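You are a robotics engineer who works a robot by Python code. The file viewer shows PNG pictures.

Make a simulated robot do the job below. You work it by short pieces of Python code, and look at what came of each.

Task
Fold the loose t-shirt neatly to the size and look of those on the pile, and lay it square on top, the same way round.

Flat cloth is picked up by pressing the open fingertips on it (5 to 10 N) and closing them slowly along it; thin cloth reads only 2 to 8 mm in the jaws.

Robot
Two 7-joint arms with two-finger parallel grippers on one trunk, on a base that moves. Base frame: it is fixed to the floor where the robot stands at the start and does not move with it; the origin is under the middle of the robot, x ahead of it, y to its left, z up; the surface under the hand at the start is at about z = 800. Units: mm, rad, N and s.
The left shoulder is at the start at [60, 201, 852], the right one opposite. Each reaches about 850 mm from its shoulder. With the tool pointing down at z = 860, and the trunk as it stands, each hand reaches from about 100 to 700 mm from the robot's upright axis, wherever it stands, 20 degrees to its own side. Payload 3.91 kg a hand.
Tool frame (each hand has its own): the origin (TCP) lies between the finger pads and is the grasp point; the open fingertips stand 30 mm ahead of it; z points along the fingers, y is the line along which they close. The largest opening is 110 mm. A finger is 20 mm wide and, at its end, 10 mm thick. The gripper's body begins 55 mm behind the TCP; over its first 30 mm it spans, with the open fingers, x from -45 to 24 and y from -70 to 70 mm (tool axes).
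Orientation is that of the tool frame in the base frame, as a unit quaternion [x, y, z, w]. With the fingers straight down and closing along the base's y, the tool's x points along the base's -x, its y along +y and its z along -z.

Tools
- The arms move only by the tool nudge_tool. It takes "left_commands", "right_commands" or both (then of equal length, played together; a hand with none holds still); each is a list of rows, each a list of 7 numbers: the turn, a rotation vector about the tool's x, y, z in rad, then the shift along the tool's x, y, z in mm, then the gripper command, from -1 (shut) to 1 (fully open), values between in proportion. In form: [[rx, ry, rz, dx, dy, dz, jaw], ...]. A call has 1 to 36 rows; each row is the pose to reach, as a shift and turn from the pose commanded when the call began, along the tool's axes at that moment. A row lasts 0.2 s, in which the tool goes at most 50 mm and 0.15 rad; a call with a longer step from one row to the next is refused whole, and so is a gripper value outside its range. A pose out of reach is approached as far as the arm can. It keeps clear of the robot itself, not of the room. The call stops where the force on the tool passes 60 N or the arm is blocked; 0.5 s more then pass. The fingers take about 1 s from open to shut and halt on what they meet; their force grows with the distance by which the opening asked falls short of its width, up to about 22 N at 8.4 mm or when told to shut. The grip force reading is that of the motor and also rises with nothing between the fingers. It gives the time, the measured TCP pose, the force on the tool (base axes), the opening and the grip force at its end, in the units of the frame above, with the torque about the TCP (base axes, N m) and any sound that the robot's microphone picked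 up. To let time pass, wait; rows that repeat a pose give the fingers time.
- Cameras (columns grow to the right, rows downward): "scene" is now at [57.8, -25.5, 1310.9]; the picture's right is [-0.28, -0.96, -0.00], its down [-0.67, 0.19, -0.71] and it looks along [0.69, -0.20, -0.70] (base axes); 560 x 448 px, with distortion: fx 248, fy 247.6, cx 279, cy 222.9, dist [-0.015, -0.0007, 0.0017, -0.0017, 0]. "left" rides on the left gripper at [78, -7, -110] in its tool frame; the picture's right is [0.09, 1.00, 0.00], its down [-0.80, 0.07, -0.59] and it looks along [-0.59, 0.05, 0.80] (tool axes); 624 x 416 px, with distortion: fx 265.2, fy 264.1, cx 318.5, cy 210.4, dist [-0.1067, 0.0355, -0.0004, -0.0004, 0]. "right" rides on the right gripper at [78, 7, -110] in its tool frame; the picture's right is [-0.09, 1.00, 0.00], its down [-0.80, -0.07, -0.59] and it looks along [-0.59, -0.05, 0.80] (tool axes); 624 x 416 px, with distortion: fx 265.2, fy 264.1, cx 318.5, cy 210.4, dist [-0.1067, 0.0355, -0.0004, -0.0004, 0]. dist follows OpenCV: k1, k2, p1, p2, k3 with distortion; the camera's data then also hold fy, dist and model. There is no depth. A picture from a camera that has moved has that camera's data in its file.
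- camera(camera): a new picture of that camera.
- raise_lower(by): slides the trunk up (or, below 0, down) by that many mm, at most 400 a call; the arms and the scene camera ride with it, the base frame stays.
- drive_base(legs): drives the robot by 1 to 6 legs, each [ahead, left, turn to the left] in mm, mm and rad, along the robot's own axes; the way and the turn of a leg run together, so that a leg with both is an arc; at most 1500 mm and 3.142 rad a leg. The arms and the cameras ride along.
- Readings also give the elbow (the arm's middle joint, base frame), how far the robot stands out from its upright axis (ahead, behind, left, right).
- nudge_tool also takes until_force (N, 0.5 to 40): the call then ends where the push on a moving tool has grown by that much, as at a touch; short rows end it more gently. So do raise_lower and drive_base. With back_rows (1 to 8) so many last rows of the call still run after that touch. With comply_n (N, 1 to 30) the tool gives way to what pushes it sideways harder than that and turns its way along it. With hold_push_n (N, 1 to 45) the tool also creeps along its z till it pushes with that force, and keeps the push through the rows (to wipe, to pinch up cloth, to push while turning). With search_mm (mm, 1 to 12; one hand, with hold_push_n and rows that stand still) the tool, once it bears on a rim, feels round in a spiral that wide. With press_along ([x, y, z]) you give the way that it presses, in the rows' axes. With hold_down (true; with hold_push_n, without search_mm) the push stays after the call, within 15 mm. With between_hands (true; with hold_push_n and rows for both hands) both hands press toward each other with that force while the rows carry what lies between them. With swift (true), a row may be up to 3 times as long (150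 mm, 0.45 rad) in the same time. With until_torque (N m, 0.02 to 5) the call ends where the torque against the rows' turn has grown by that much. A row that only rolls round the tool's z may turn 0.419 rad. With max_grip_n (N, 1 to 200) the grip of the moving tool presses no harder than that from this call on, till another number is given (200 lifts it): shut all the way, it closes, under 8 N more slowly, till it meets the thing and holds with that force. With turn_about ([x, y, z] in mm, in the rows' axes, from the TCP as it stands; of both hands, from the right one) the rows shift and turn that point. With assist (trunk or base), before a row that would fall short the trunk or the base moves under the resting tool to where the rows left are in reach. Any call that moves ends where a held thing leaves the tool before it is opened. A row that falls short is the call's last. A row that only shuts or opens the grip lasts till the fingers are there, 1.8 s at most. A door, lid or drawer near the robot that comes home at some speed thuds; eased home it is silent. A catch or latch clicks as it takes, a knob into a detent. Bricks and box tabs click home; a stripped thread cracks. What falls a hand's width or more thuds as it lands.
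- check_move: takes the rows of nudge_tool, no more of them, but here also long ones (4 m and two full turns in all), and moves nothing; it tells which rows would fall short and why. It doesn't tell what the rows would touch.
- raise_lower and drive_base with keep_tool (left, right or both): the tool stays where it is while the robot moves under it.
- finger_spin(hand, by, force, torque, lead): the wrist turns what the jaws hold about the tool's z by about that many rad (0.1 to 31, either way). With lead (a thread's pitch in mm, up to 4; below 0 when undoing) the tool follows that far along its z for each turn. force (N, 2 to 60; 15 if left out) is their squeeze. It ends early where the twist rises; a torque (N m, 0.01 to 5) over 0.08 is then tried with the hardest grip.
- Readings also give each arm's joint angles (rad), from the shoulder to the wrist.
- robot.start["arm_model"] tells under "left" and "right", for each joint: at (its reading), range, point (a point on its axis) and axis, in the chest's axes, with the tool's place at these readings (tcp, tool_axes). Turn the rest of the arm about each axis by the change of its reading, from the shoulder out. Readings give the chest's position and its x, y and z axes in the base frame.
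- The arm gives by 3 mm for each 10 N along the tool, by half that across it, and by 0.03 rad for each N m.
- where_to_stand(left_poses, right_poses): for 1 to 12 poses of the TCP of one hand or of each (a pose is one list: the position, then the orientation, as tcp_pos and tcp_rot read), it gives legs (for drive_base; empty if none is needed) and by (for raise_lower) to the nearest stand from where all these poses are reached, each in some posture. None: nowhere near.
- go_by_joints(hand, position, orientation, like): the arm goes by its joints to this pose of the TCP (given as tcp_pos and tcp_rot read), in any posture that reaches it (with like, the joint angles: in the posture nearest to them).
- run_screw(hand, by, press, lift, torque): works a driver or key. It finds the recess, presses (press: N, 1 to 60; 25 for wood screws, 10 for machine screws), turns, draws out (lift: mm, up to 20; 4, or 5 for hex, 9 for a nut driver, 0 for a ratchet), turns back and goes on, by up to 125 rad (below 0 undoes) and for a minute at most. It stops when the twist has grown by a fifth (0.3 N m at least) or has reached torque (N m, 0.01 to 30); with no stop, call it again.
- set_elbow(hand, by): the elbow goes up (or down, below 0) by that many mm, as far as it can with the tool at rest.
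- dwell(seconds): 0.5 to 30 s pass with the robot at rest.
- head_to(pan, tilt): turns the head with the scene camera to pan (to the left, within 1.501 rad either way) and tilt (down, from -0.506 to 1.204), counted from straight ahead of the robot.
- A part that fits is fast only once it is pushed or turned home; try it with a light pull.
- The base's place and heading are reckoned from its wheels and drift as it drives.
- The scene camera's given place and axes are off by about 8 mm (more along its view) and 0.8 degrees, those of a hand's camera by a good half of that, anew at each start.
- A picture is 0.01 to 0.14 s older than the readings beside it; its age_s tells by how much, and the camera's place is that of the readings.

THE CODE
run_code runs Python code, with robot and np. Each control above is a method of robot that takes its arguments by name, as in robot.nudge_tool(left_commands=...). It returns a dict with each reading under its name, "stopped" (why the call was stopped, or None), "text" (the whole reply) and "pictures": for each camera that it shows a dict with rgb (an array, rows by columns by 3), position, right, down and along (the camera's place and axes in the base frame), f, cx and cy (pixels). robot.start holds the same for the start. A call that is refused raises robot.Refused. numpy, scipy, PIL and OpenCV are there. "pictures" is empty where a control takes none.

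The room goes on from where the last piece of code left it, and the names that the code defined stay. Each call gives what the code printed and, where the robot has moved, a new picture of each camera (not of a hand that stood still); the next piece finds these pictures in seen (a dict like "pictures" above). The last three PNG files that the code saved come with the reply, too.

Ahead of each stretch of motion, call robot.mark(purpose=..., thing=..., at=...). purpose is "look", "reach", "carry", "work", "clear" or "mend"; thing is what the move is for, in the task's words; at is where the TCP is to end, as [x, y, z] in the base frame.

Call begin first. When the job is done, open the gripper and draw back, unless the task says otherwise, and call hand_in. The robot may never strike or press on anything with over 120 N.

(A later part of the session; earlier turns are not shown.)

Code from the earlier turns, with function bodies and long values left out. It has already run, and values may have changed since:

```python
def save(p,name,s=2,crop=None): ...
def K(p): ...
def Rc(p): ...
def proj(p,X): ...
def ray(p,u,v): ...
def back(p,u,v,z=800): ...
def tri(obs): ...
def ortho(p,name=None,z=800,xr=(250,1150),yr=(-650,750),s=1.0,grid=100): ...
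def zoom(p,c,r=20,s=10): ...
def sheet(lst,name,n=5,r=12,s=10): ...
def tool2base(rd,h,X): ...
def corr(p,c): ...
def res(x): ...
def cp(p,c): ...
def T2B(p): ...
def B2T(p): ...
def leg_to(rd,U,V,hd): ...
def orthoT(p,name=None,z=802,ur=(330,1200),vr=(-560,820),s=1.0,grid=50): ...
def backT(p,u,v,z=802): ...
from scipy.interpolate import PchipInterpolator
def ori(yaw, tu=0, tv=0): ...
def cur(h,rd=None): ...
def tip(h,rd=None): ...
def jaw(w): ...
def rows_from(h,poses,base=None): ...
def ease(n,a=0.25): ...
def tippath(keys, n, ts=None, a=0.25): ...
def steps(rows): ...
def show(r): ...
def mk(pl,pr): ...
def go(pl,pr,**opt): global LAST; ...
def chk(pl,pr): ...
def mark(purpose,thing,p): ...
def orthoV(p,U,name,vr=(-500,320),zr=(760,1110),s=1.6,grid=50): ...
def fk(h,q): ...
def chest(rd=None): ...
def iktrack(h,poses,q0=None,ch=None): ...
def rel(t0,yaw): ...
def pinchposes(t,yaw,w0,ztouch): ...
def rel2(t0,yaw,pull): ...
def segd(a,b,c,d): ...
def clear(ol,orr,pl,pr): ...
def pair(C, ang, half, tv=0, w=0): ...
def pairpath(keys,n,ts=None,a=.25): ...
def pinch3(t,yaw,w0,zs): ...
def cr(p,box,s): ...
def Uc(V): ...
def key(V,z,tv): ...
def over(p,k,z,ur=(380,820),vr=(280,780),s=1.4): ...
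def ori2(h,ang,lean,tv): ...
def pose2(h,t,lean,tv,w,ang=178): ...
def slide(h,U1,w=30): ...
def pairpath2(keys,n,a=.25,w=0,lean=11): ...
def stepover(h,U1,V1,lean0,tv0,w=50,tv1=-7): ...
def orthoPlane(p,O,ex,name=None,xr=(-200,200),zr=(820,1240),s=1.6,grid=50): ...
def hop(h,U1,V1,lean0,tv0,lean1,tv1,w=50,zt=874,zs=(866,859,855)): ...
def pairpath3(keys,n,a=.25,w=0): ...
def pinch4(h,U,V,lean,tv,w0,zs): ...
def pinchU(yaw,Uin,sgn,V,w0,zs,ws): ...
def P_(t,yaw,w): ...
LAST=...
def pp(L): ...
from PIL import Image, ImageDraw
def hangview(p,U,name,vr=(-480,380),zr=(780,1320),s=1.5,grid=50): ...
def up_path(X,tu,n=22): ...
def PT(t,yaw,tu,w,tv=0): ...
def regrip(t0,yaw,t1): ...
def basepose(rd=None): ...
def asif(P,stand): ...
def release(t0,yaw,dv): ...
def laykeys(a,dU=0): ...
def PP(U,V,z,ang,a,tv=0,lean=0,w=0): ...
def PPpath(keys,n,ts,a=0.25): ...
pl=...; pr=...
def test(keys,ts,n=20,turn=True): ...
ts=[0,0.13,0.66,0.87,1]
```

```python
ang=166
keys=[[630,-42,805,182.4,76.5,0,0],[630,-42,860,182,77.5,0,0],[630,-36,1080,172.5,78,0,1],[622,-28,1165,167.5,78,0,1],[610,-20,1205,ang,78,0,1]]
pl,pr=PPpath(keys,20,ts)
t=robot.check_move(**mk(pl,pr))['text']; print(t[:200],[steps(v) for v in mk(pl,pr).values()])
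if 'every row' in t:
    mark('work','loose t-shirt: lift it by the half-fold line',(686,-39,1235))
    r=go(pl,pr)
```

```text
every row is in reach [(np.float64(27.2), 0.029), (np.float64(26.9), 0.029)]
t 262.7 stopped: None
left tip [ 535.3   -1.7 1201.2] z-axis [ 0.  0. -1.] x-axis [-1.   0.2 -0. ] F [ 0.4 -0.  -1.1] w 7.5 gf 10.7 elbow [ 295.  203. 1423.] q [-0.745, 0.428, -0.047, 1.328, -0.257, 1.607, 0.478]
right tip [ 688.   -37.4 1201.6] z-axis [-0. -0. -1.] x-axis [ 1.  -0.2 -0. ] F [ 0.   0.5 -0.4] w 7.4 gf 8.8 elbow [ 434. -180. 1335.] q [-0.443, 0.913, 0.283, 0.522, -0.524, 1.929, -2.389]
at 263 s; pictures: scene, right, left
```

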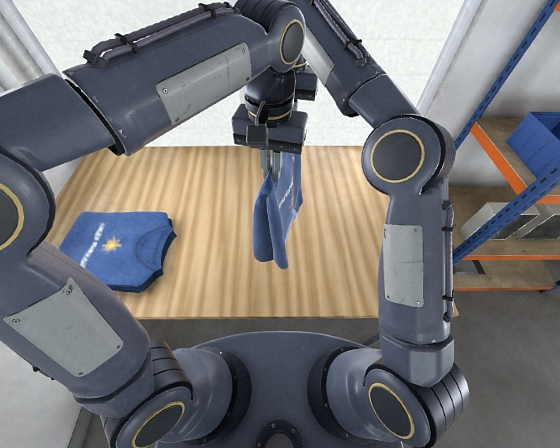

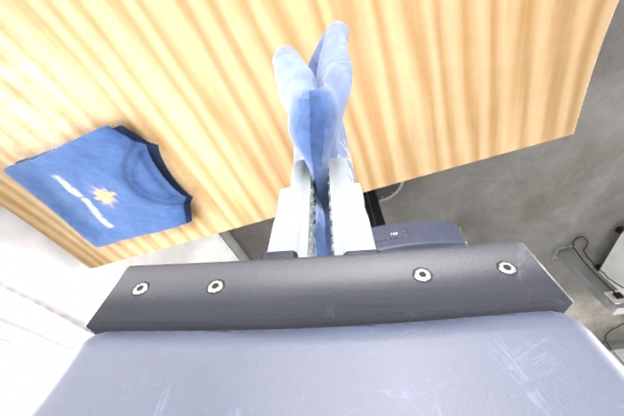

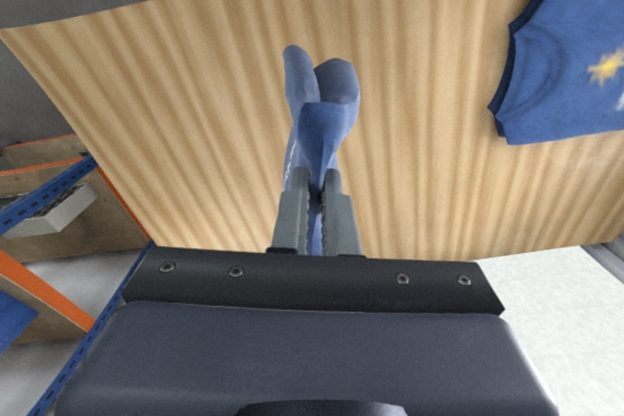

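```python
P41=dict(seen)
pS=cp(P41['scene'],'scene'); pL=cp(P41['left'],'left'); pR=cp(P41['right'],'right')
cL=tip('left'); cR=tip('right'); mid=(cL+cR)/2; ax=(cR-cL); ax[2]=0; ax/=np.linalg.norm(ax)
for z in (900,950,1000):
    o=[]
    for nm,p,u,v in [('near collar',pL,295,45),('far collar',pR,338,21),('near hem',pL,337,58),('far hem',pR,284,46)]:
        X=backT(p,u,v,z); o.append((nm,round(float((X-mid)@ax))))
    print(z,o)
for nm,p,u,v in [('near top',pL,322,102),('far top',pR,312,90)]:
    X=backT(p,u,v,1215); print(nm,round(float((X-mid)@ax)))
print(B2T(tri([(pL,295,46),(pS,283,268)])[0]),B2T(tri([(pL,337,59),(pS,263,262)])[0]))
save(P41['scene'],'s.png',5,crop=(220,120,340,290))
```

```text
900 [('near collar', -129), ('far collar', 145), ('near hem', -116), ('far hem', 122)]
950 [('near collar', -133), ('far collar', 146), ('near hem', -121), ('far hem', 125)]
1000 [('near collar', -137), ('far collar', 147), ('near hem', -126), ('far hem', 129)]
near top -130
far top 128
[480.8 -25.1 896.8] [510.7  34.2 874.8]
at 263 s; pictures: s.png
```

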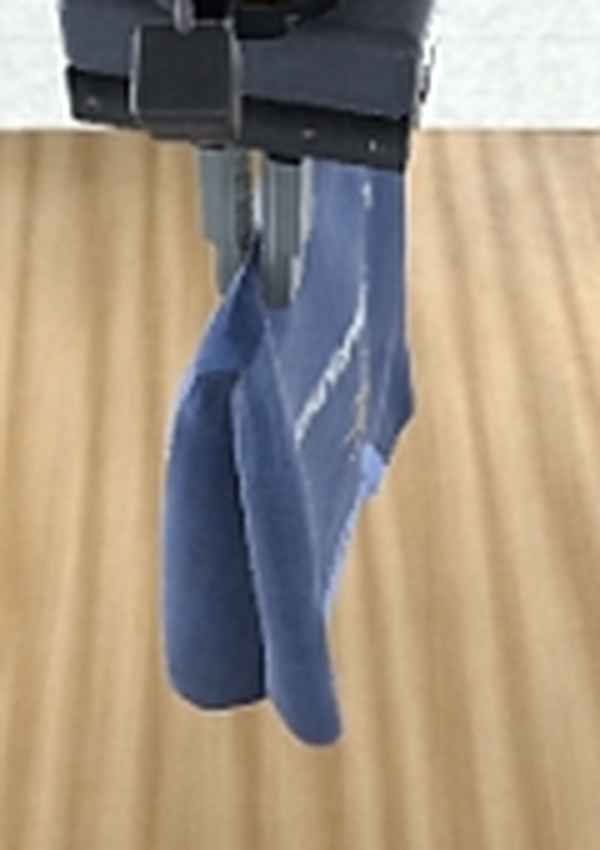

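```python
leg=leg_to(LAST,127,238,np.radians(12)); print(leg)
mark('carry','folded t-shirt: to the pile',(673,335,1235))
r=robot.drive_base(legs=[list(map(float,np.ravel(leg)))]); LAST=r; show(r); print(basepose())
if not r['stopped']:
    leg=leg_to(LAST,130,336,np.radians(45)); print(leg)
    r=robot.drive_base(legs=[list(map(float,np.ravel(leg)))],keep_tool='both'); LAST=r; show(r); print(basepose())
```

```text
[22.093993794392098, 255.02866426284, 0.20706784082777888]
t 265.1 stopped: None
left tip [ 519.   332.9 1200.4] z-axis [ 0.  0. -1.] x-axis [-1.  0. -0.] F [-0.2  0.2 -1. ] w 7.5 gf 11.3 elbow [ 241.  483. 1423.] q [-0.745, 0.426, -0.047, 1.332, -0.257, 1.604, 0.478]
right tip [ 676.3  329.9 1201.3] z-axis [-0. -0. -1.] x-axis [ 1. -0. -0.] F [0.2 0.1 0. ] w 7.5 gf 9.7 elbow [ 457.  136. 1336.] q [-0.438, 0.909, 0.284, 0.527, -0.52, 1.925, -2.388]
(np.float64(129.62397910786197), np.float64(236.8268440026268), np.float64(11.996113006889598))
[48.31403319095625, 88.19148546414996, 0.5760264939859077]
t 270.5 stopped: None
left tip [ 520.   328.8 1199.7] z-axis [ 0.  0. -1.] x-axis [-1.  0. -0.] F [ 0.4 -0.2 -1.1] w 7.5 gf 10.9 elbow [ 245.  463. 1356.] q [-1.168, 1.035, 0.154, 0.614, -0.248, 1.824, 0.424]
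right tip [ 677.5  325.8 1200.6] z-axis [-0. -0. -1.] x-axis [ 1. -0. -0.] F [-0.1  0.3 -0.5] w 7.5 gf 9.0 elbow [ 416.  164. 1416.] q [0.258, 0.073, 0.066, 1.356, -0.34, 1.662, -2.559]
(np.float64(129.46240871761222), np.float64(333.0641750909784), np.float64(45.0557777859381))
at 271 s; pictures: scene, right, left
```

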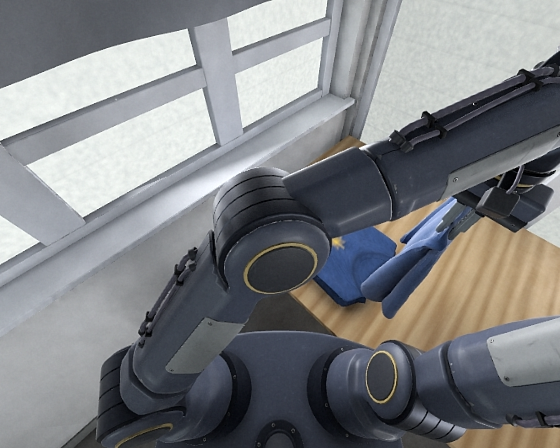

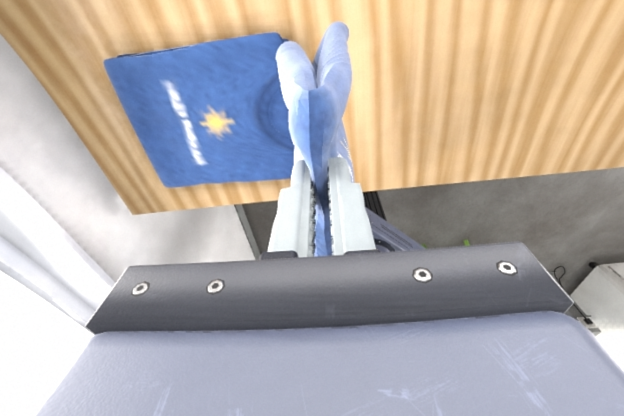

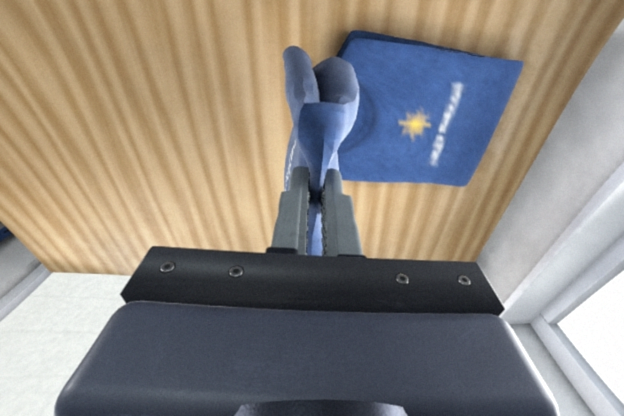

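```python
P42=dict(seen)
pS=cp(P42['scene'],'scene'); pL=cp(P42['left'],'left'); pR=cp(P42['right'],'right')
print('star',B2T(tri([(pL,415,124),(pR,216,122)])[0]))
print('near fold corner',B2T(tri([(pL,523,62),(pR,166,186)])[0]))
print('far fold corner',B2T(tri([(pL,467,185),(pR,104,61)])[0]))
for k,nm in [('left','l.png'),('right','r.png')]:
    im=over(P42[k],k,830,(420,800),(280,780),2.0)
    try: im.save(nm)
    except Exception as e: print(type(im),e)
```

```text
star [602.  537.4 820.8]
near fold corner [471.4 711.5 819.5]
far fold corner [739.1 702.4 821.4]
<class 'numpy.ndarray'> 'numpy.ndarray' object has no attribute 'save'
<class 'numpy.ndarray'> 'numpy.ndarray' object has no attribute 'save'
at 271 s; pictures: none, as the robot has not moved
```

```python
ims=[over(P42[k],k,828,(420,800),(280,780),1.6) for k in ('left','right')]
Image.fromarray(np.hstack(ims).astype(np.uint8)).save('l.png')
tl=tip('left'); tr_=tip('right'); c0=(tl+tr_)/2; print(c0)
def laypath(dU=0,n=24,zend=857,Vend=684):
    K_=[(c0[0],c0[1],c0[2],0)]+[(Uc(V)+dU,V,z,tv) for V,z,tv in [(340,1158,0),(377,1137,-2),(422,1118,-4),(482,1086,-6),(557,1012,-9),(624,928,-11),(Vend,zend,-12)]]
    keys=[[U,V,z,178.2,78.5,tv,1] for U,V,z,tv in K_]
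    d=np.r_[0,np.cumsum(np.linalg.norm(np.diff(np.array(K_)[:,:3],axis=0),axis=1))]; 
    return PPpath(keys,n,d/d[-1])
pl,pr=laypath(-3)
chk(pl,pr)
```

```text
[ 598.7  327.3 1200.2]
[(np.float64(28.6), 0.025), (np.float64(28.6), 0.025)]
every row is in reach
at 271 s; pictures: scene, l.png
```

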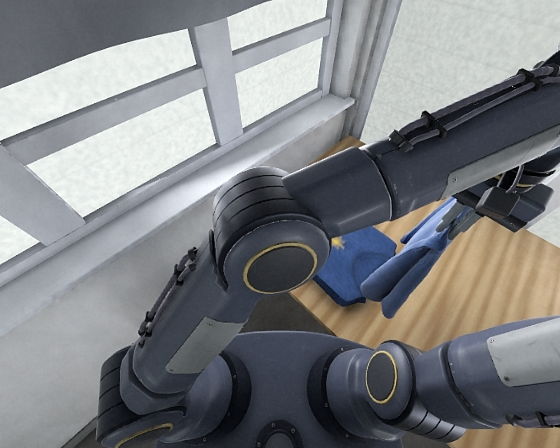

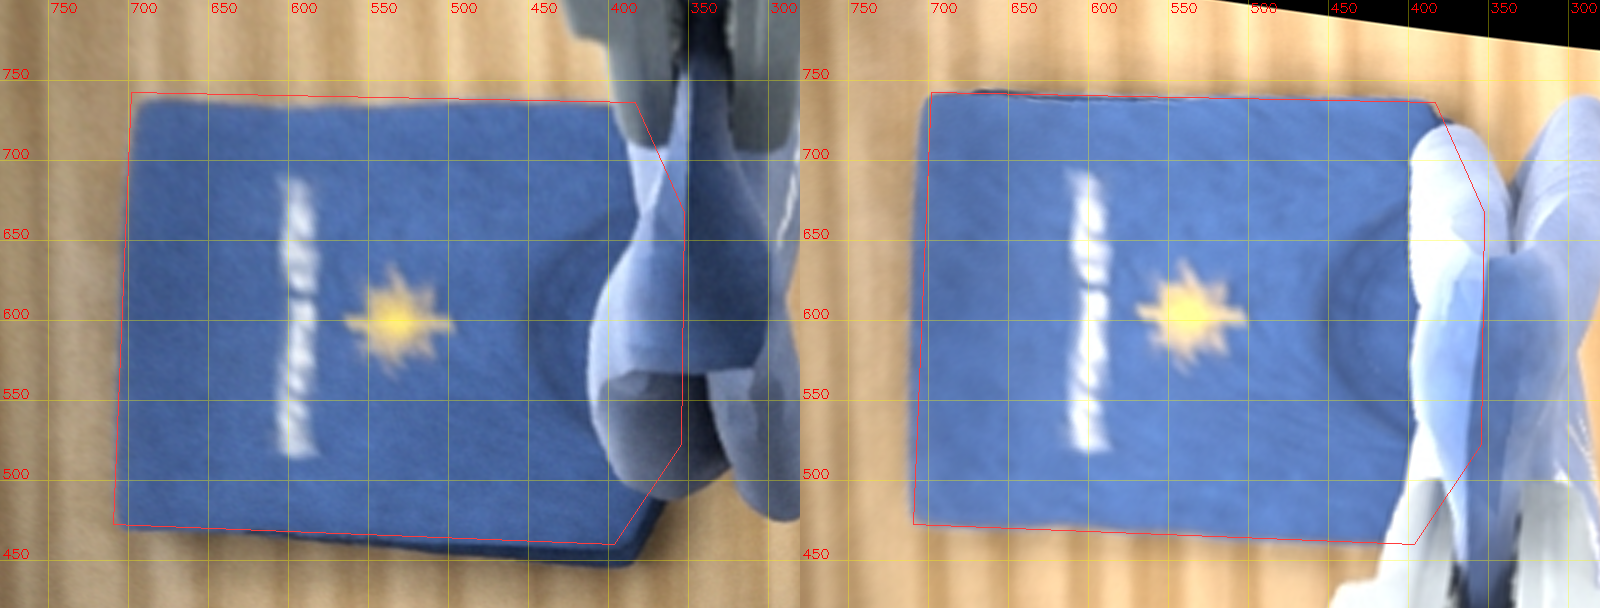

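```python
K_=[(c0[0],c0[1],c0[2],0)]+[(Uc(V)+dU,V,z,tv) for V,z,tv,dU in [(340,1158,0,-4),(377,1137,-2,-4),(422,1118,-4,-4),(482,1086,-6,-3.5),(557,1012,-9,-3),(624,928,-11,-2),(682,857,-12,-1.5)]]
keys=[[U,V,z,178.1,78.5,tv,1] for U,V,z,tv in K_]
d=np.r_[0,np.cumsum(np.linalg.norm(np.diff(np.array(K_)[:,:3],axis=0),axis=1))]
pl,pr=PPpath(keys,26,d/d[-1])
t=robot.check_move(**mk(pl,pr))['text']; print(t[:200],[steps(v) for v in mk(pl,pr).values()])
if 'every row' in t:
    mark('carry','folded t-shirt: lay it square on the pile',(683,686,886))
    r=go(pl,pr)
```

```text
every row is in reach [(np.float64(25.6), 0.023), (np.float64(25.6), 0.023)]
t 277.5 stopped: None
left tip [525.8 686.2 857.6] z-axis [ 0.  -0.2 -1. ] x-axis [-1.  0. -0.] F [-0.  -0.6  0. ] w 7.6 gf 10.5 elbow [ 263.  701. 1264.] q [-0.293, 1.145, 0.093, 1.206, -0.258, 0.998, -0.29]
right tip [682.1 680.6 857.4] z-axis [-0.  -0.2 -1. ] x-axis [ 1. -0. -0.] F [-0.4 -0.6  0.6] w 7.4 gf 9.1 elbow [ 543.  466. 1186.] q [-0.098, 1.339, 0.096, 0.627, -0.543, 1.447, -2.021]
at 278 s; pictures: scene, right, left
```

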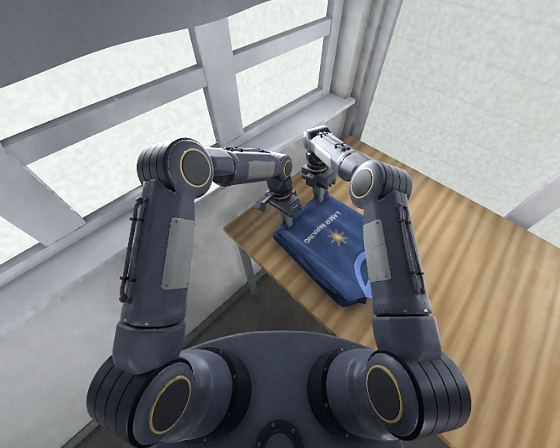

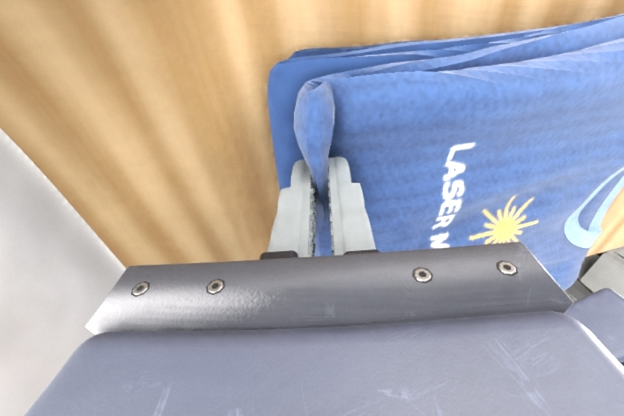

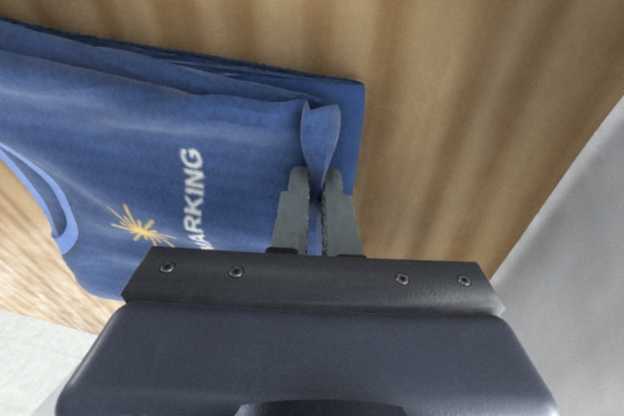

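```python
P43=dict(seen)
pS=cp(P43['scene'],'scene'); pL=cp(P43['left'],'left'); pR=cp(P43['right'],'right')
print('star',B2T(tri([(pL,141,232),(pR,501,225)])[0]))
ims=[over(P43[k],k,860,(420,800),(280,780),1.6) for k in ('left','right')]
Image.fromarray(np.hstack(ims).astype(np.uint8)).save('l.png')
Image.fromarray(over(P43['scene'],'scene',858,(400,820),(260,780),2).astype(np.uint8)).save('o.png')
save(P43['scene'],'s.png',6,crop=(250,170,400,320))
```

```text
star [600.6 534.4 861.2]
at 278 s; pictures: l.png, o.png, s.png
```

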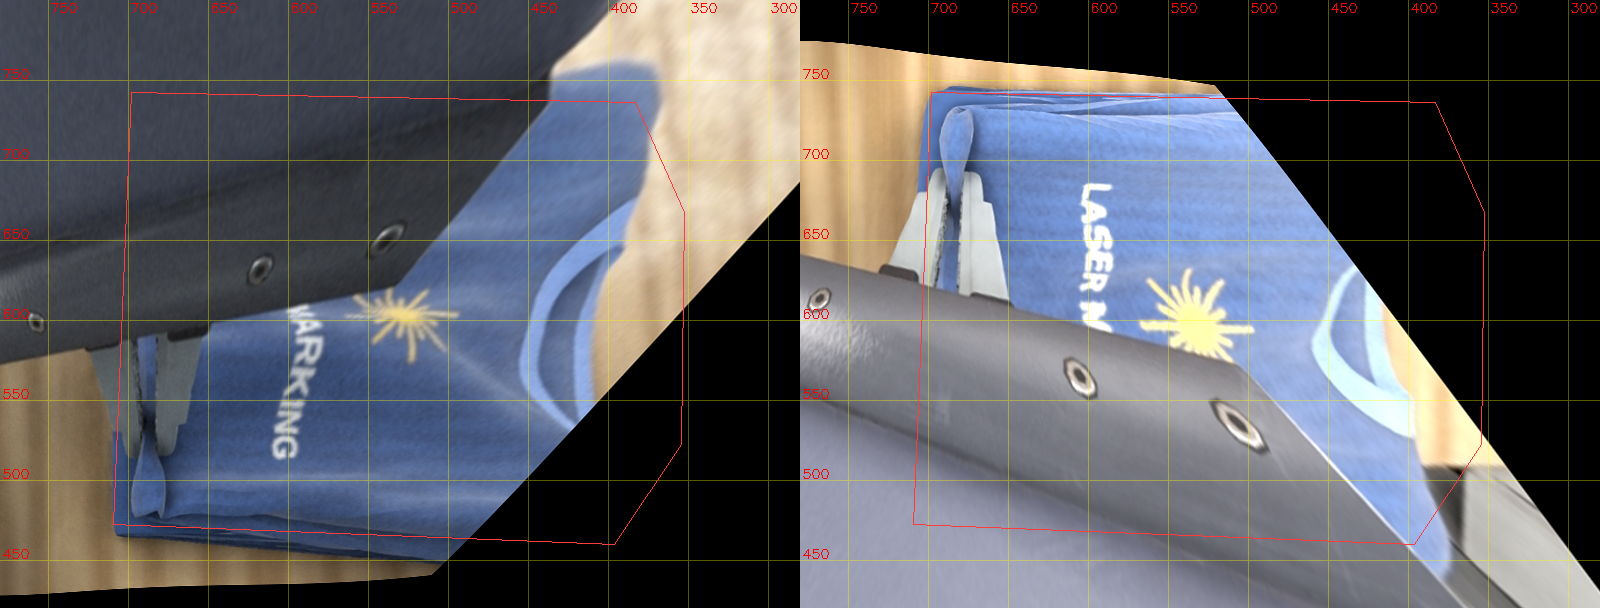

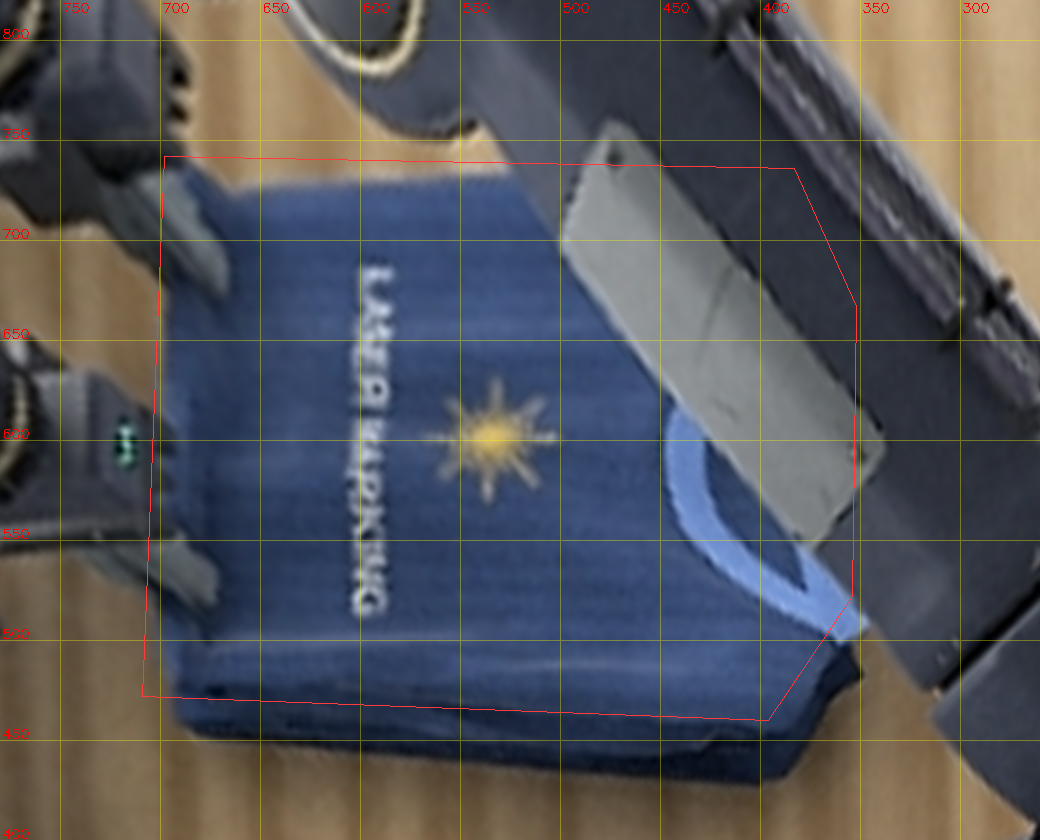

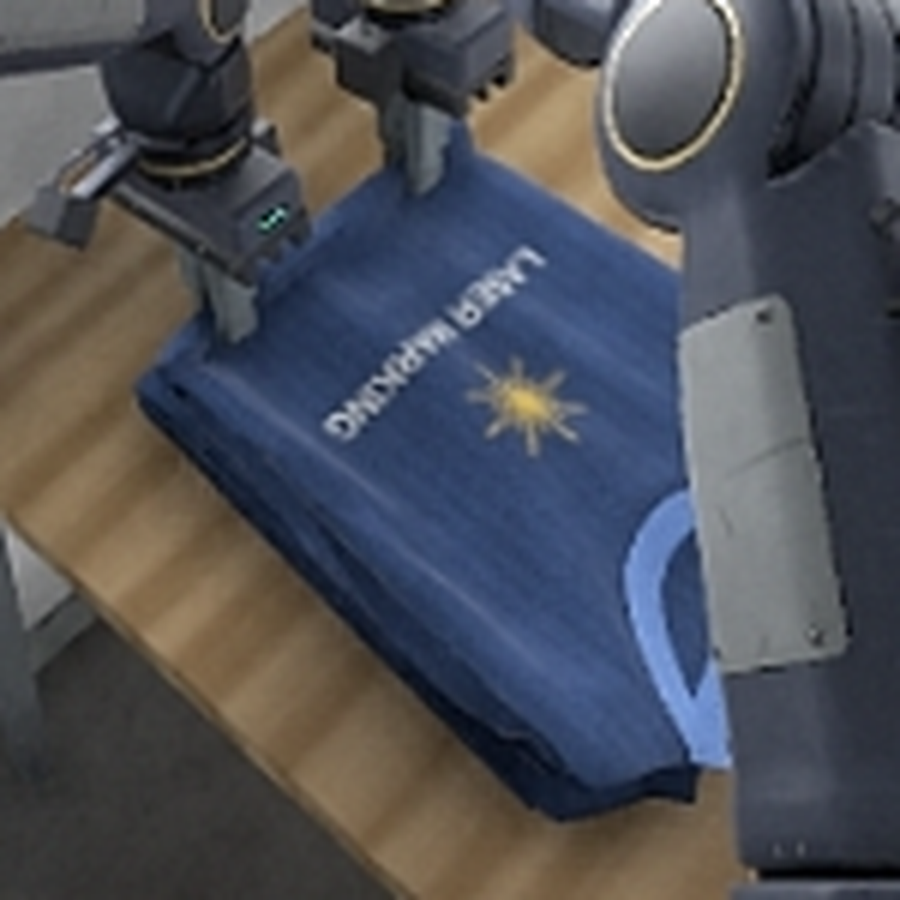

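```python
seq=[(683,855,-12,0),(685,854,-12,14),(689,854,-12,24),(694,855,-12,33),(698,859,-12,39),(701,872,-11,43),(702,895,-9,46),(700,925,-6,48)]
pl=[];pr=[]
for V,z,tv,w in seq:
    a,b=PP(Uc(V)-1.5,V,z,178.1,78,tv,1,w); pl.append(a); pr.append(b)
t0l=pl[-1][0]+pl[-1][1].apply([0,0,30]); t0r=pr[-1][0]+pr[-1][1].apply([0,0,30])
n=14
fl=PchipInterpolator([0,0.3,1],np.array([[*t0l,-1.9,-6],[510,690,1000,-2,-2],[455,640,1080,-2,0]]),axis=0)
fr=PchipInterpolator([0,0.3,1],np.array([[*t0r,178.1,-6],[690,625,1000,176,-2],[690,345,1090,165,0]]),axis=0)
for s in np.sin(np.linspace(0,np.pi/2,n+1)[1:]):
    k=fl(s); pl.append(PT(k[:3],k[3],0,50,k[4])); k=fr(s); pr.append(PT(k[:3],k[3],0,50,k[4]))
t=robot.check_move(**mk(pl,pr))['text']; st=[steps(v) for v in mk(pl,pr).values()]; print(t[:300],st)
if 'every row' in t and max(s[0] for s in st)<49.5 and max(s[1] for s in st)<0.149:
    mark('clear','folded t-shirt: let go and draw back',(690,345,1120))
    r=go(pl,pr)
```

```text
every row is in reach [(np.float64(33.0), 0.052), (np.float64(40.1), 0.052)]
t 282.5 stopped: None
left tip [ 456.7  639.9 1079.7] z-axis [-0. -0. -1.] x-axis [-1.  0.  0.] F [-0.   0.1 -0.4] w 49.9 gf 0.0 elbow [ 154.  630. 1396.] q [-0.581, 0.632, 0.052, 1.424, -0.318, 1.314, -0.072]
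right tip [ 688.9  345.4 1090.2] z-axis [ 0. -0. -1.] x-axis [ 1.  -0.3  0. ] F [-0.1  0.4  0.1] w 49.7 gf 0.1 elbow [ 438.  174. 1410.] q [0.323, 0.148, 0.056, 1.616, -0.361, 1.295, -2.278]
at 282 s; pictures: scene, right, left
```

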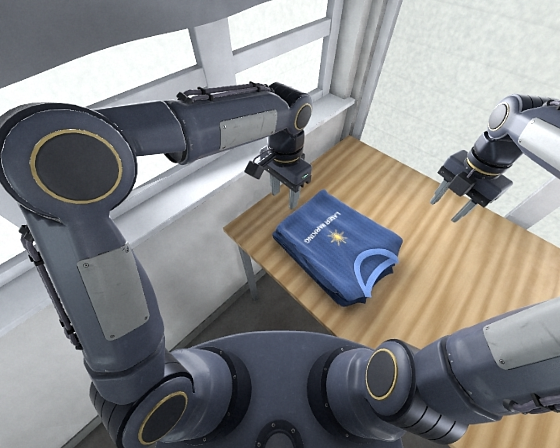

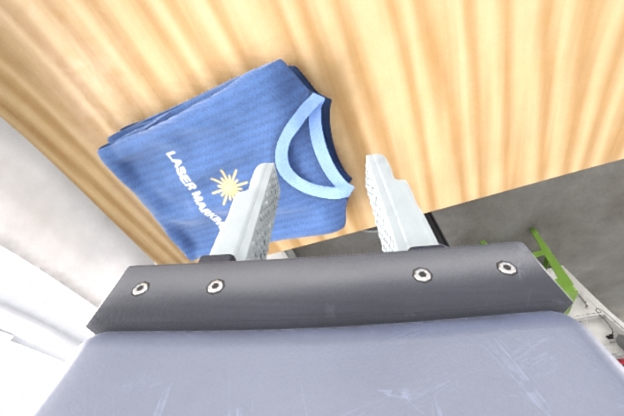

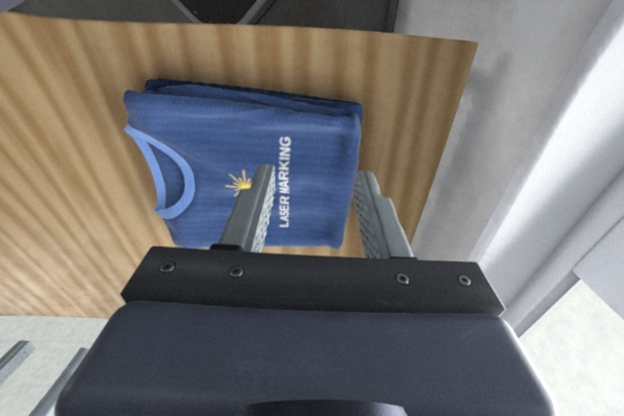

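```python
P44=dict(seen)
pS=cp(P44['scene'],'scene'); pL=cp(P44['left'],'left'); pR=cp(P44['right'],'right')
ims=[over(P44[k],k,858,(400,820),(290,770),1.25) for k in ('left','right','scene')]
Image.fromarray(np.hstack(ims).astype(np.uint8)).save('o.png')
save(P44['scene'],'s.png',7,crop=(260,175,415,320))
a=Image.fromarray(np.asarray(P44['left']['rgb'])).crop((105,60,385,265)).resize((840,615),Image.BICUBIC)
b=Image.fromarray(np.asarray(P44['right']['rgb'])).crop((85,50,365,255)).resize((840,615),Image.BICUBIC)
Image.fromarray(np.hstack([np.asarray(a),np.asarray(b)])).save('l.png')
for nm,obs in [('star',[(pS,339,237),(pL,241,185),(pR,228,186)]),('near neck',[(pS,369,297),(pL,124,129),(pR,353,188)]),('near shoulder',[(pL,125,93),(pR,344,229)]),('far shoulder',[(pL,176,245),(pR,281,60)]),('far fold corner',[(pL,339,248),(pR,99,151)])]:
    X,e=tri(obs); print(nm,B2T(X),np.round(e,1).tolist())
```

```text
star [600.6 529.  862.7] [[-0.5, -0.3], [2.4, 2.8], [4.4, 0.4]]
near neck [515.2 348.9 839.5] [[0.4, -0.4], [1.5, -0.3], [1.1, 0.5]]
near shoulder [456.3 386.4 866. ] [[0.3, 0.1], [0.2, 0.1]]
far shoulder [738.5 379.7 861.6] [[0.3, 0.2], [0.4, 0.1]]
far fold corner [730.1 695.8 860.2] [[0.2, 0.3], [0.5, -0.0]]
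at 282 s; pictures: o.png, s.png, l.png
```

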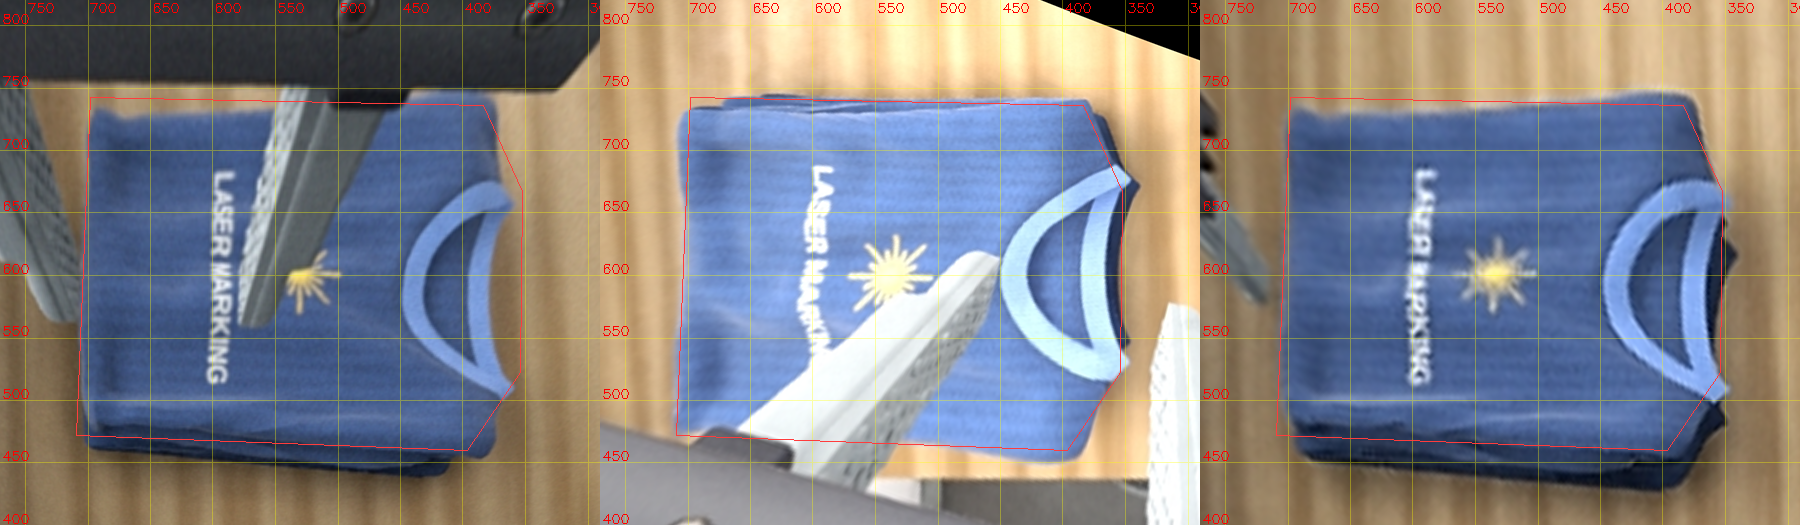

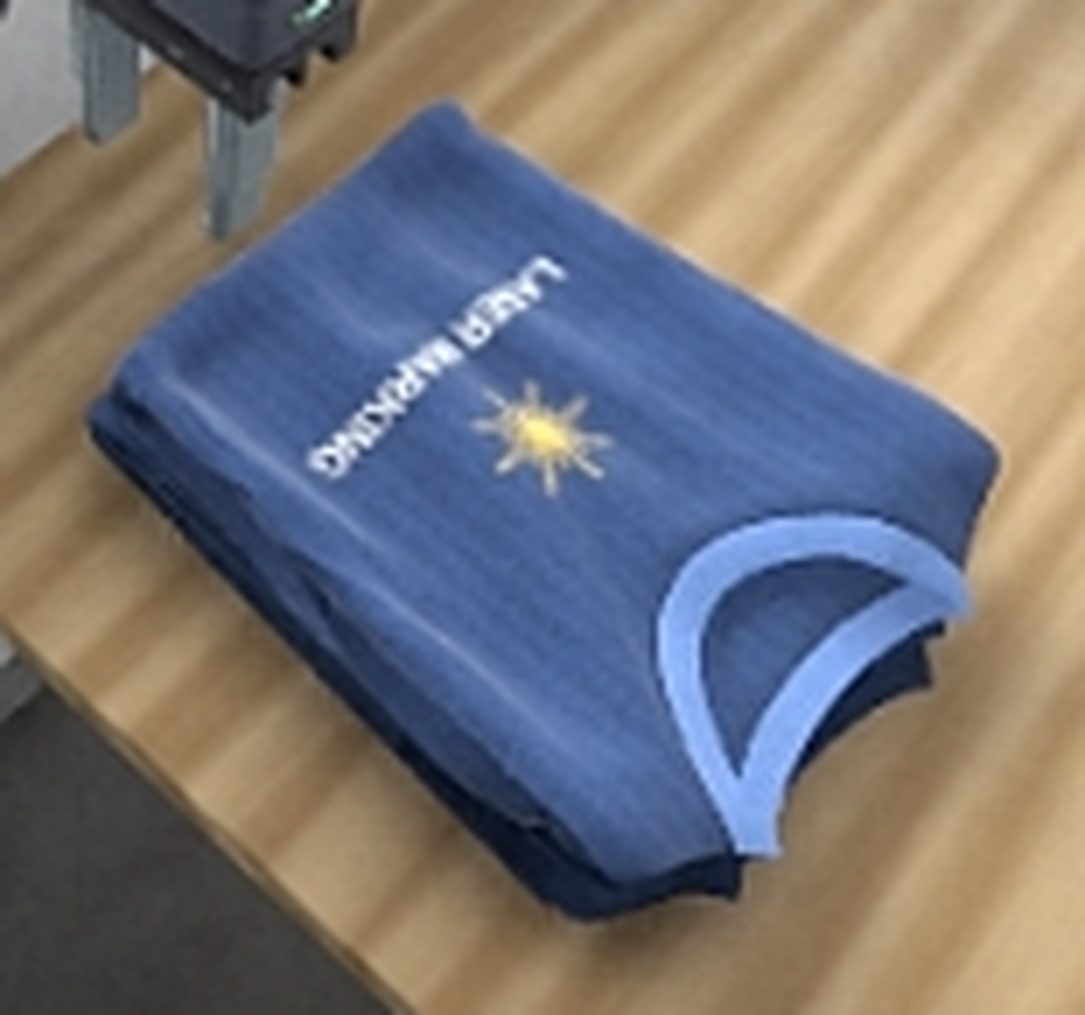

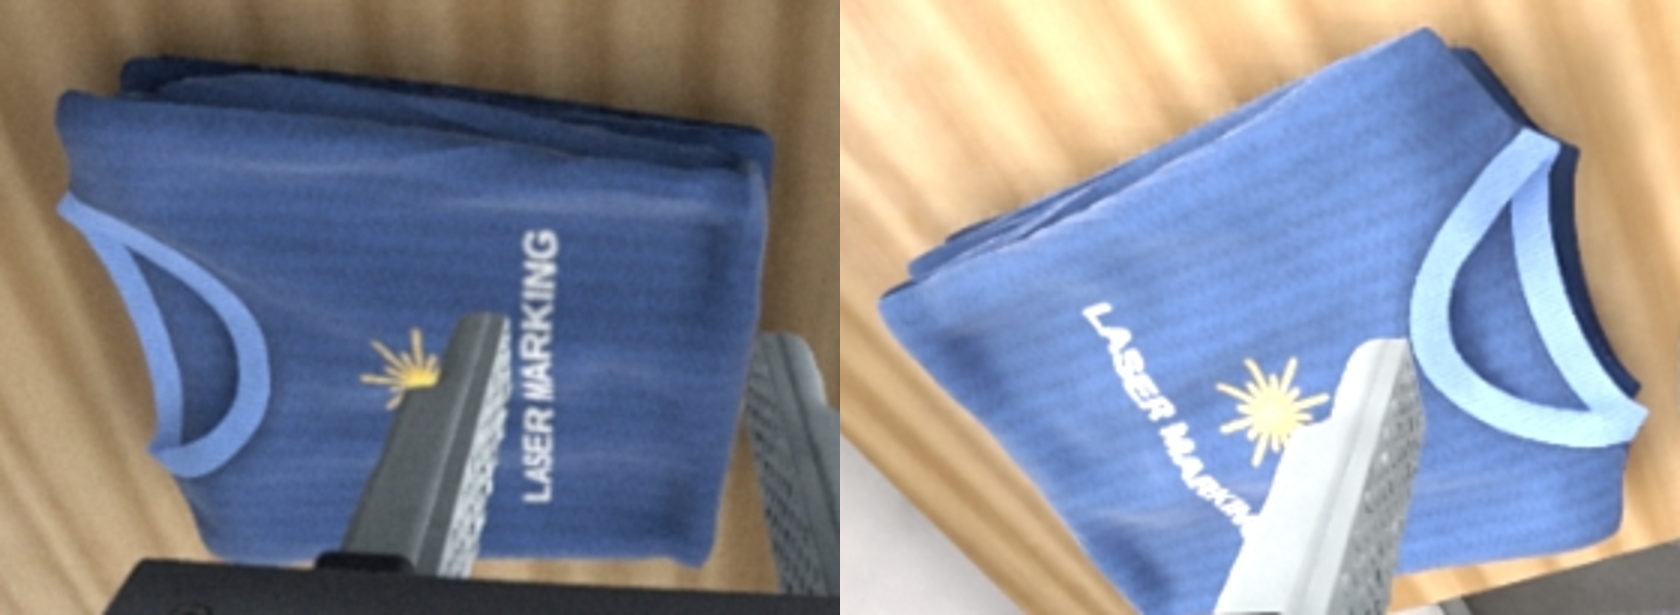

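Request:
hand_in()

```text
Handed in.
```

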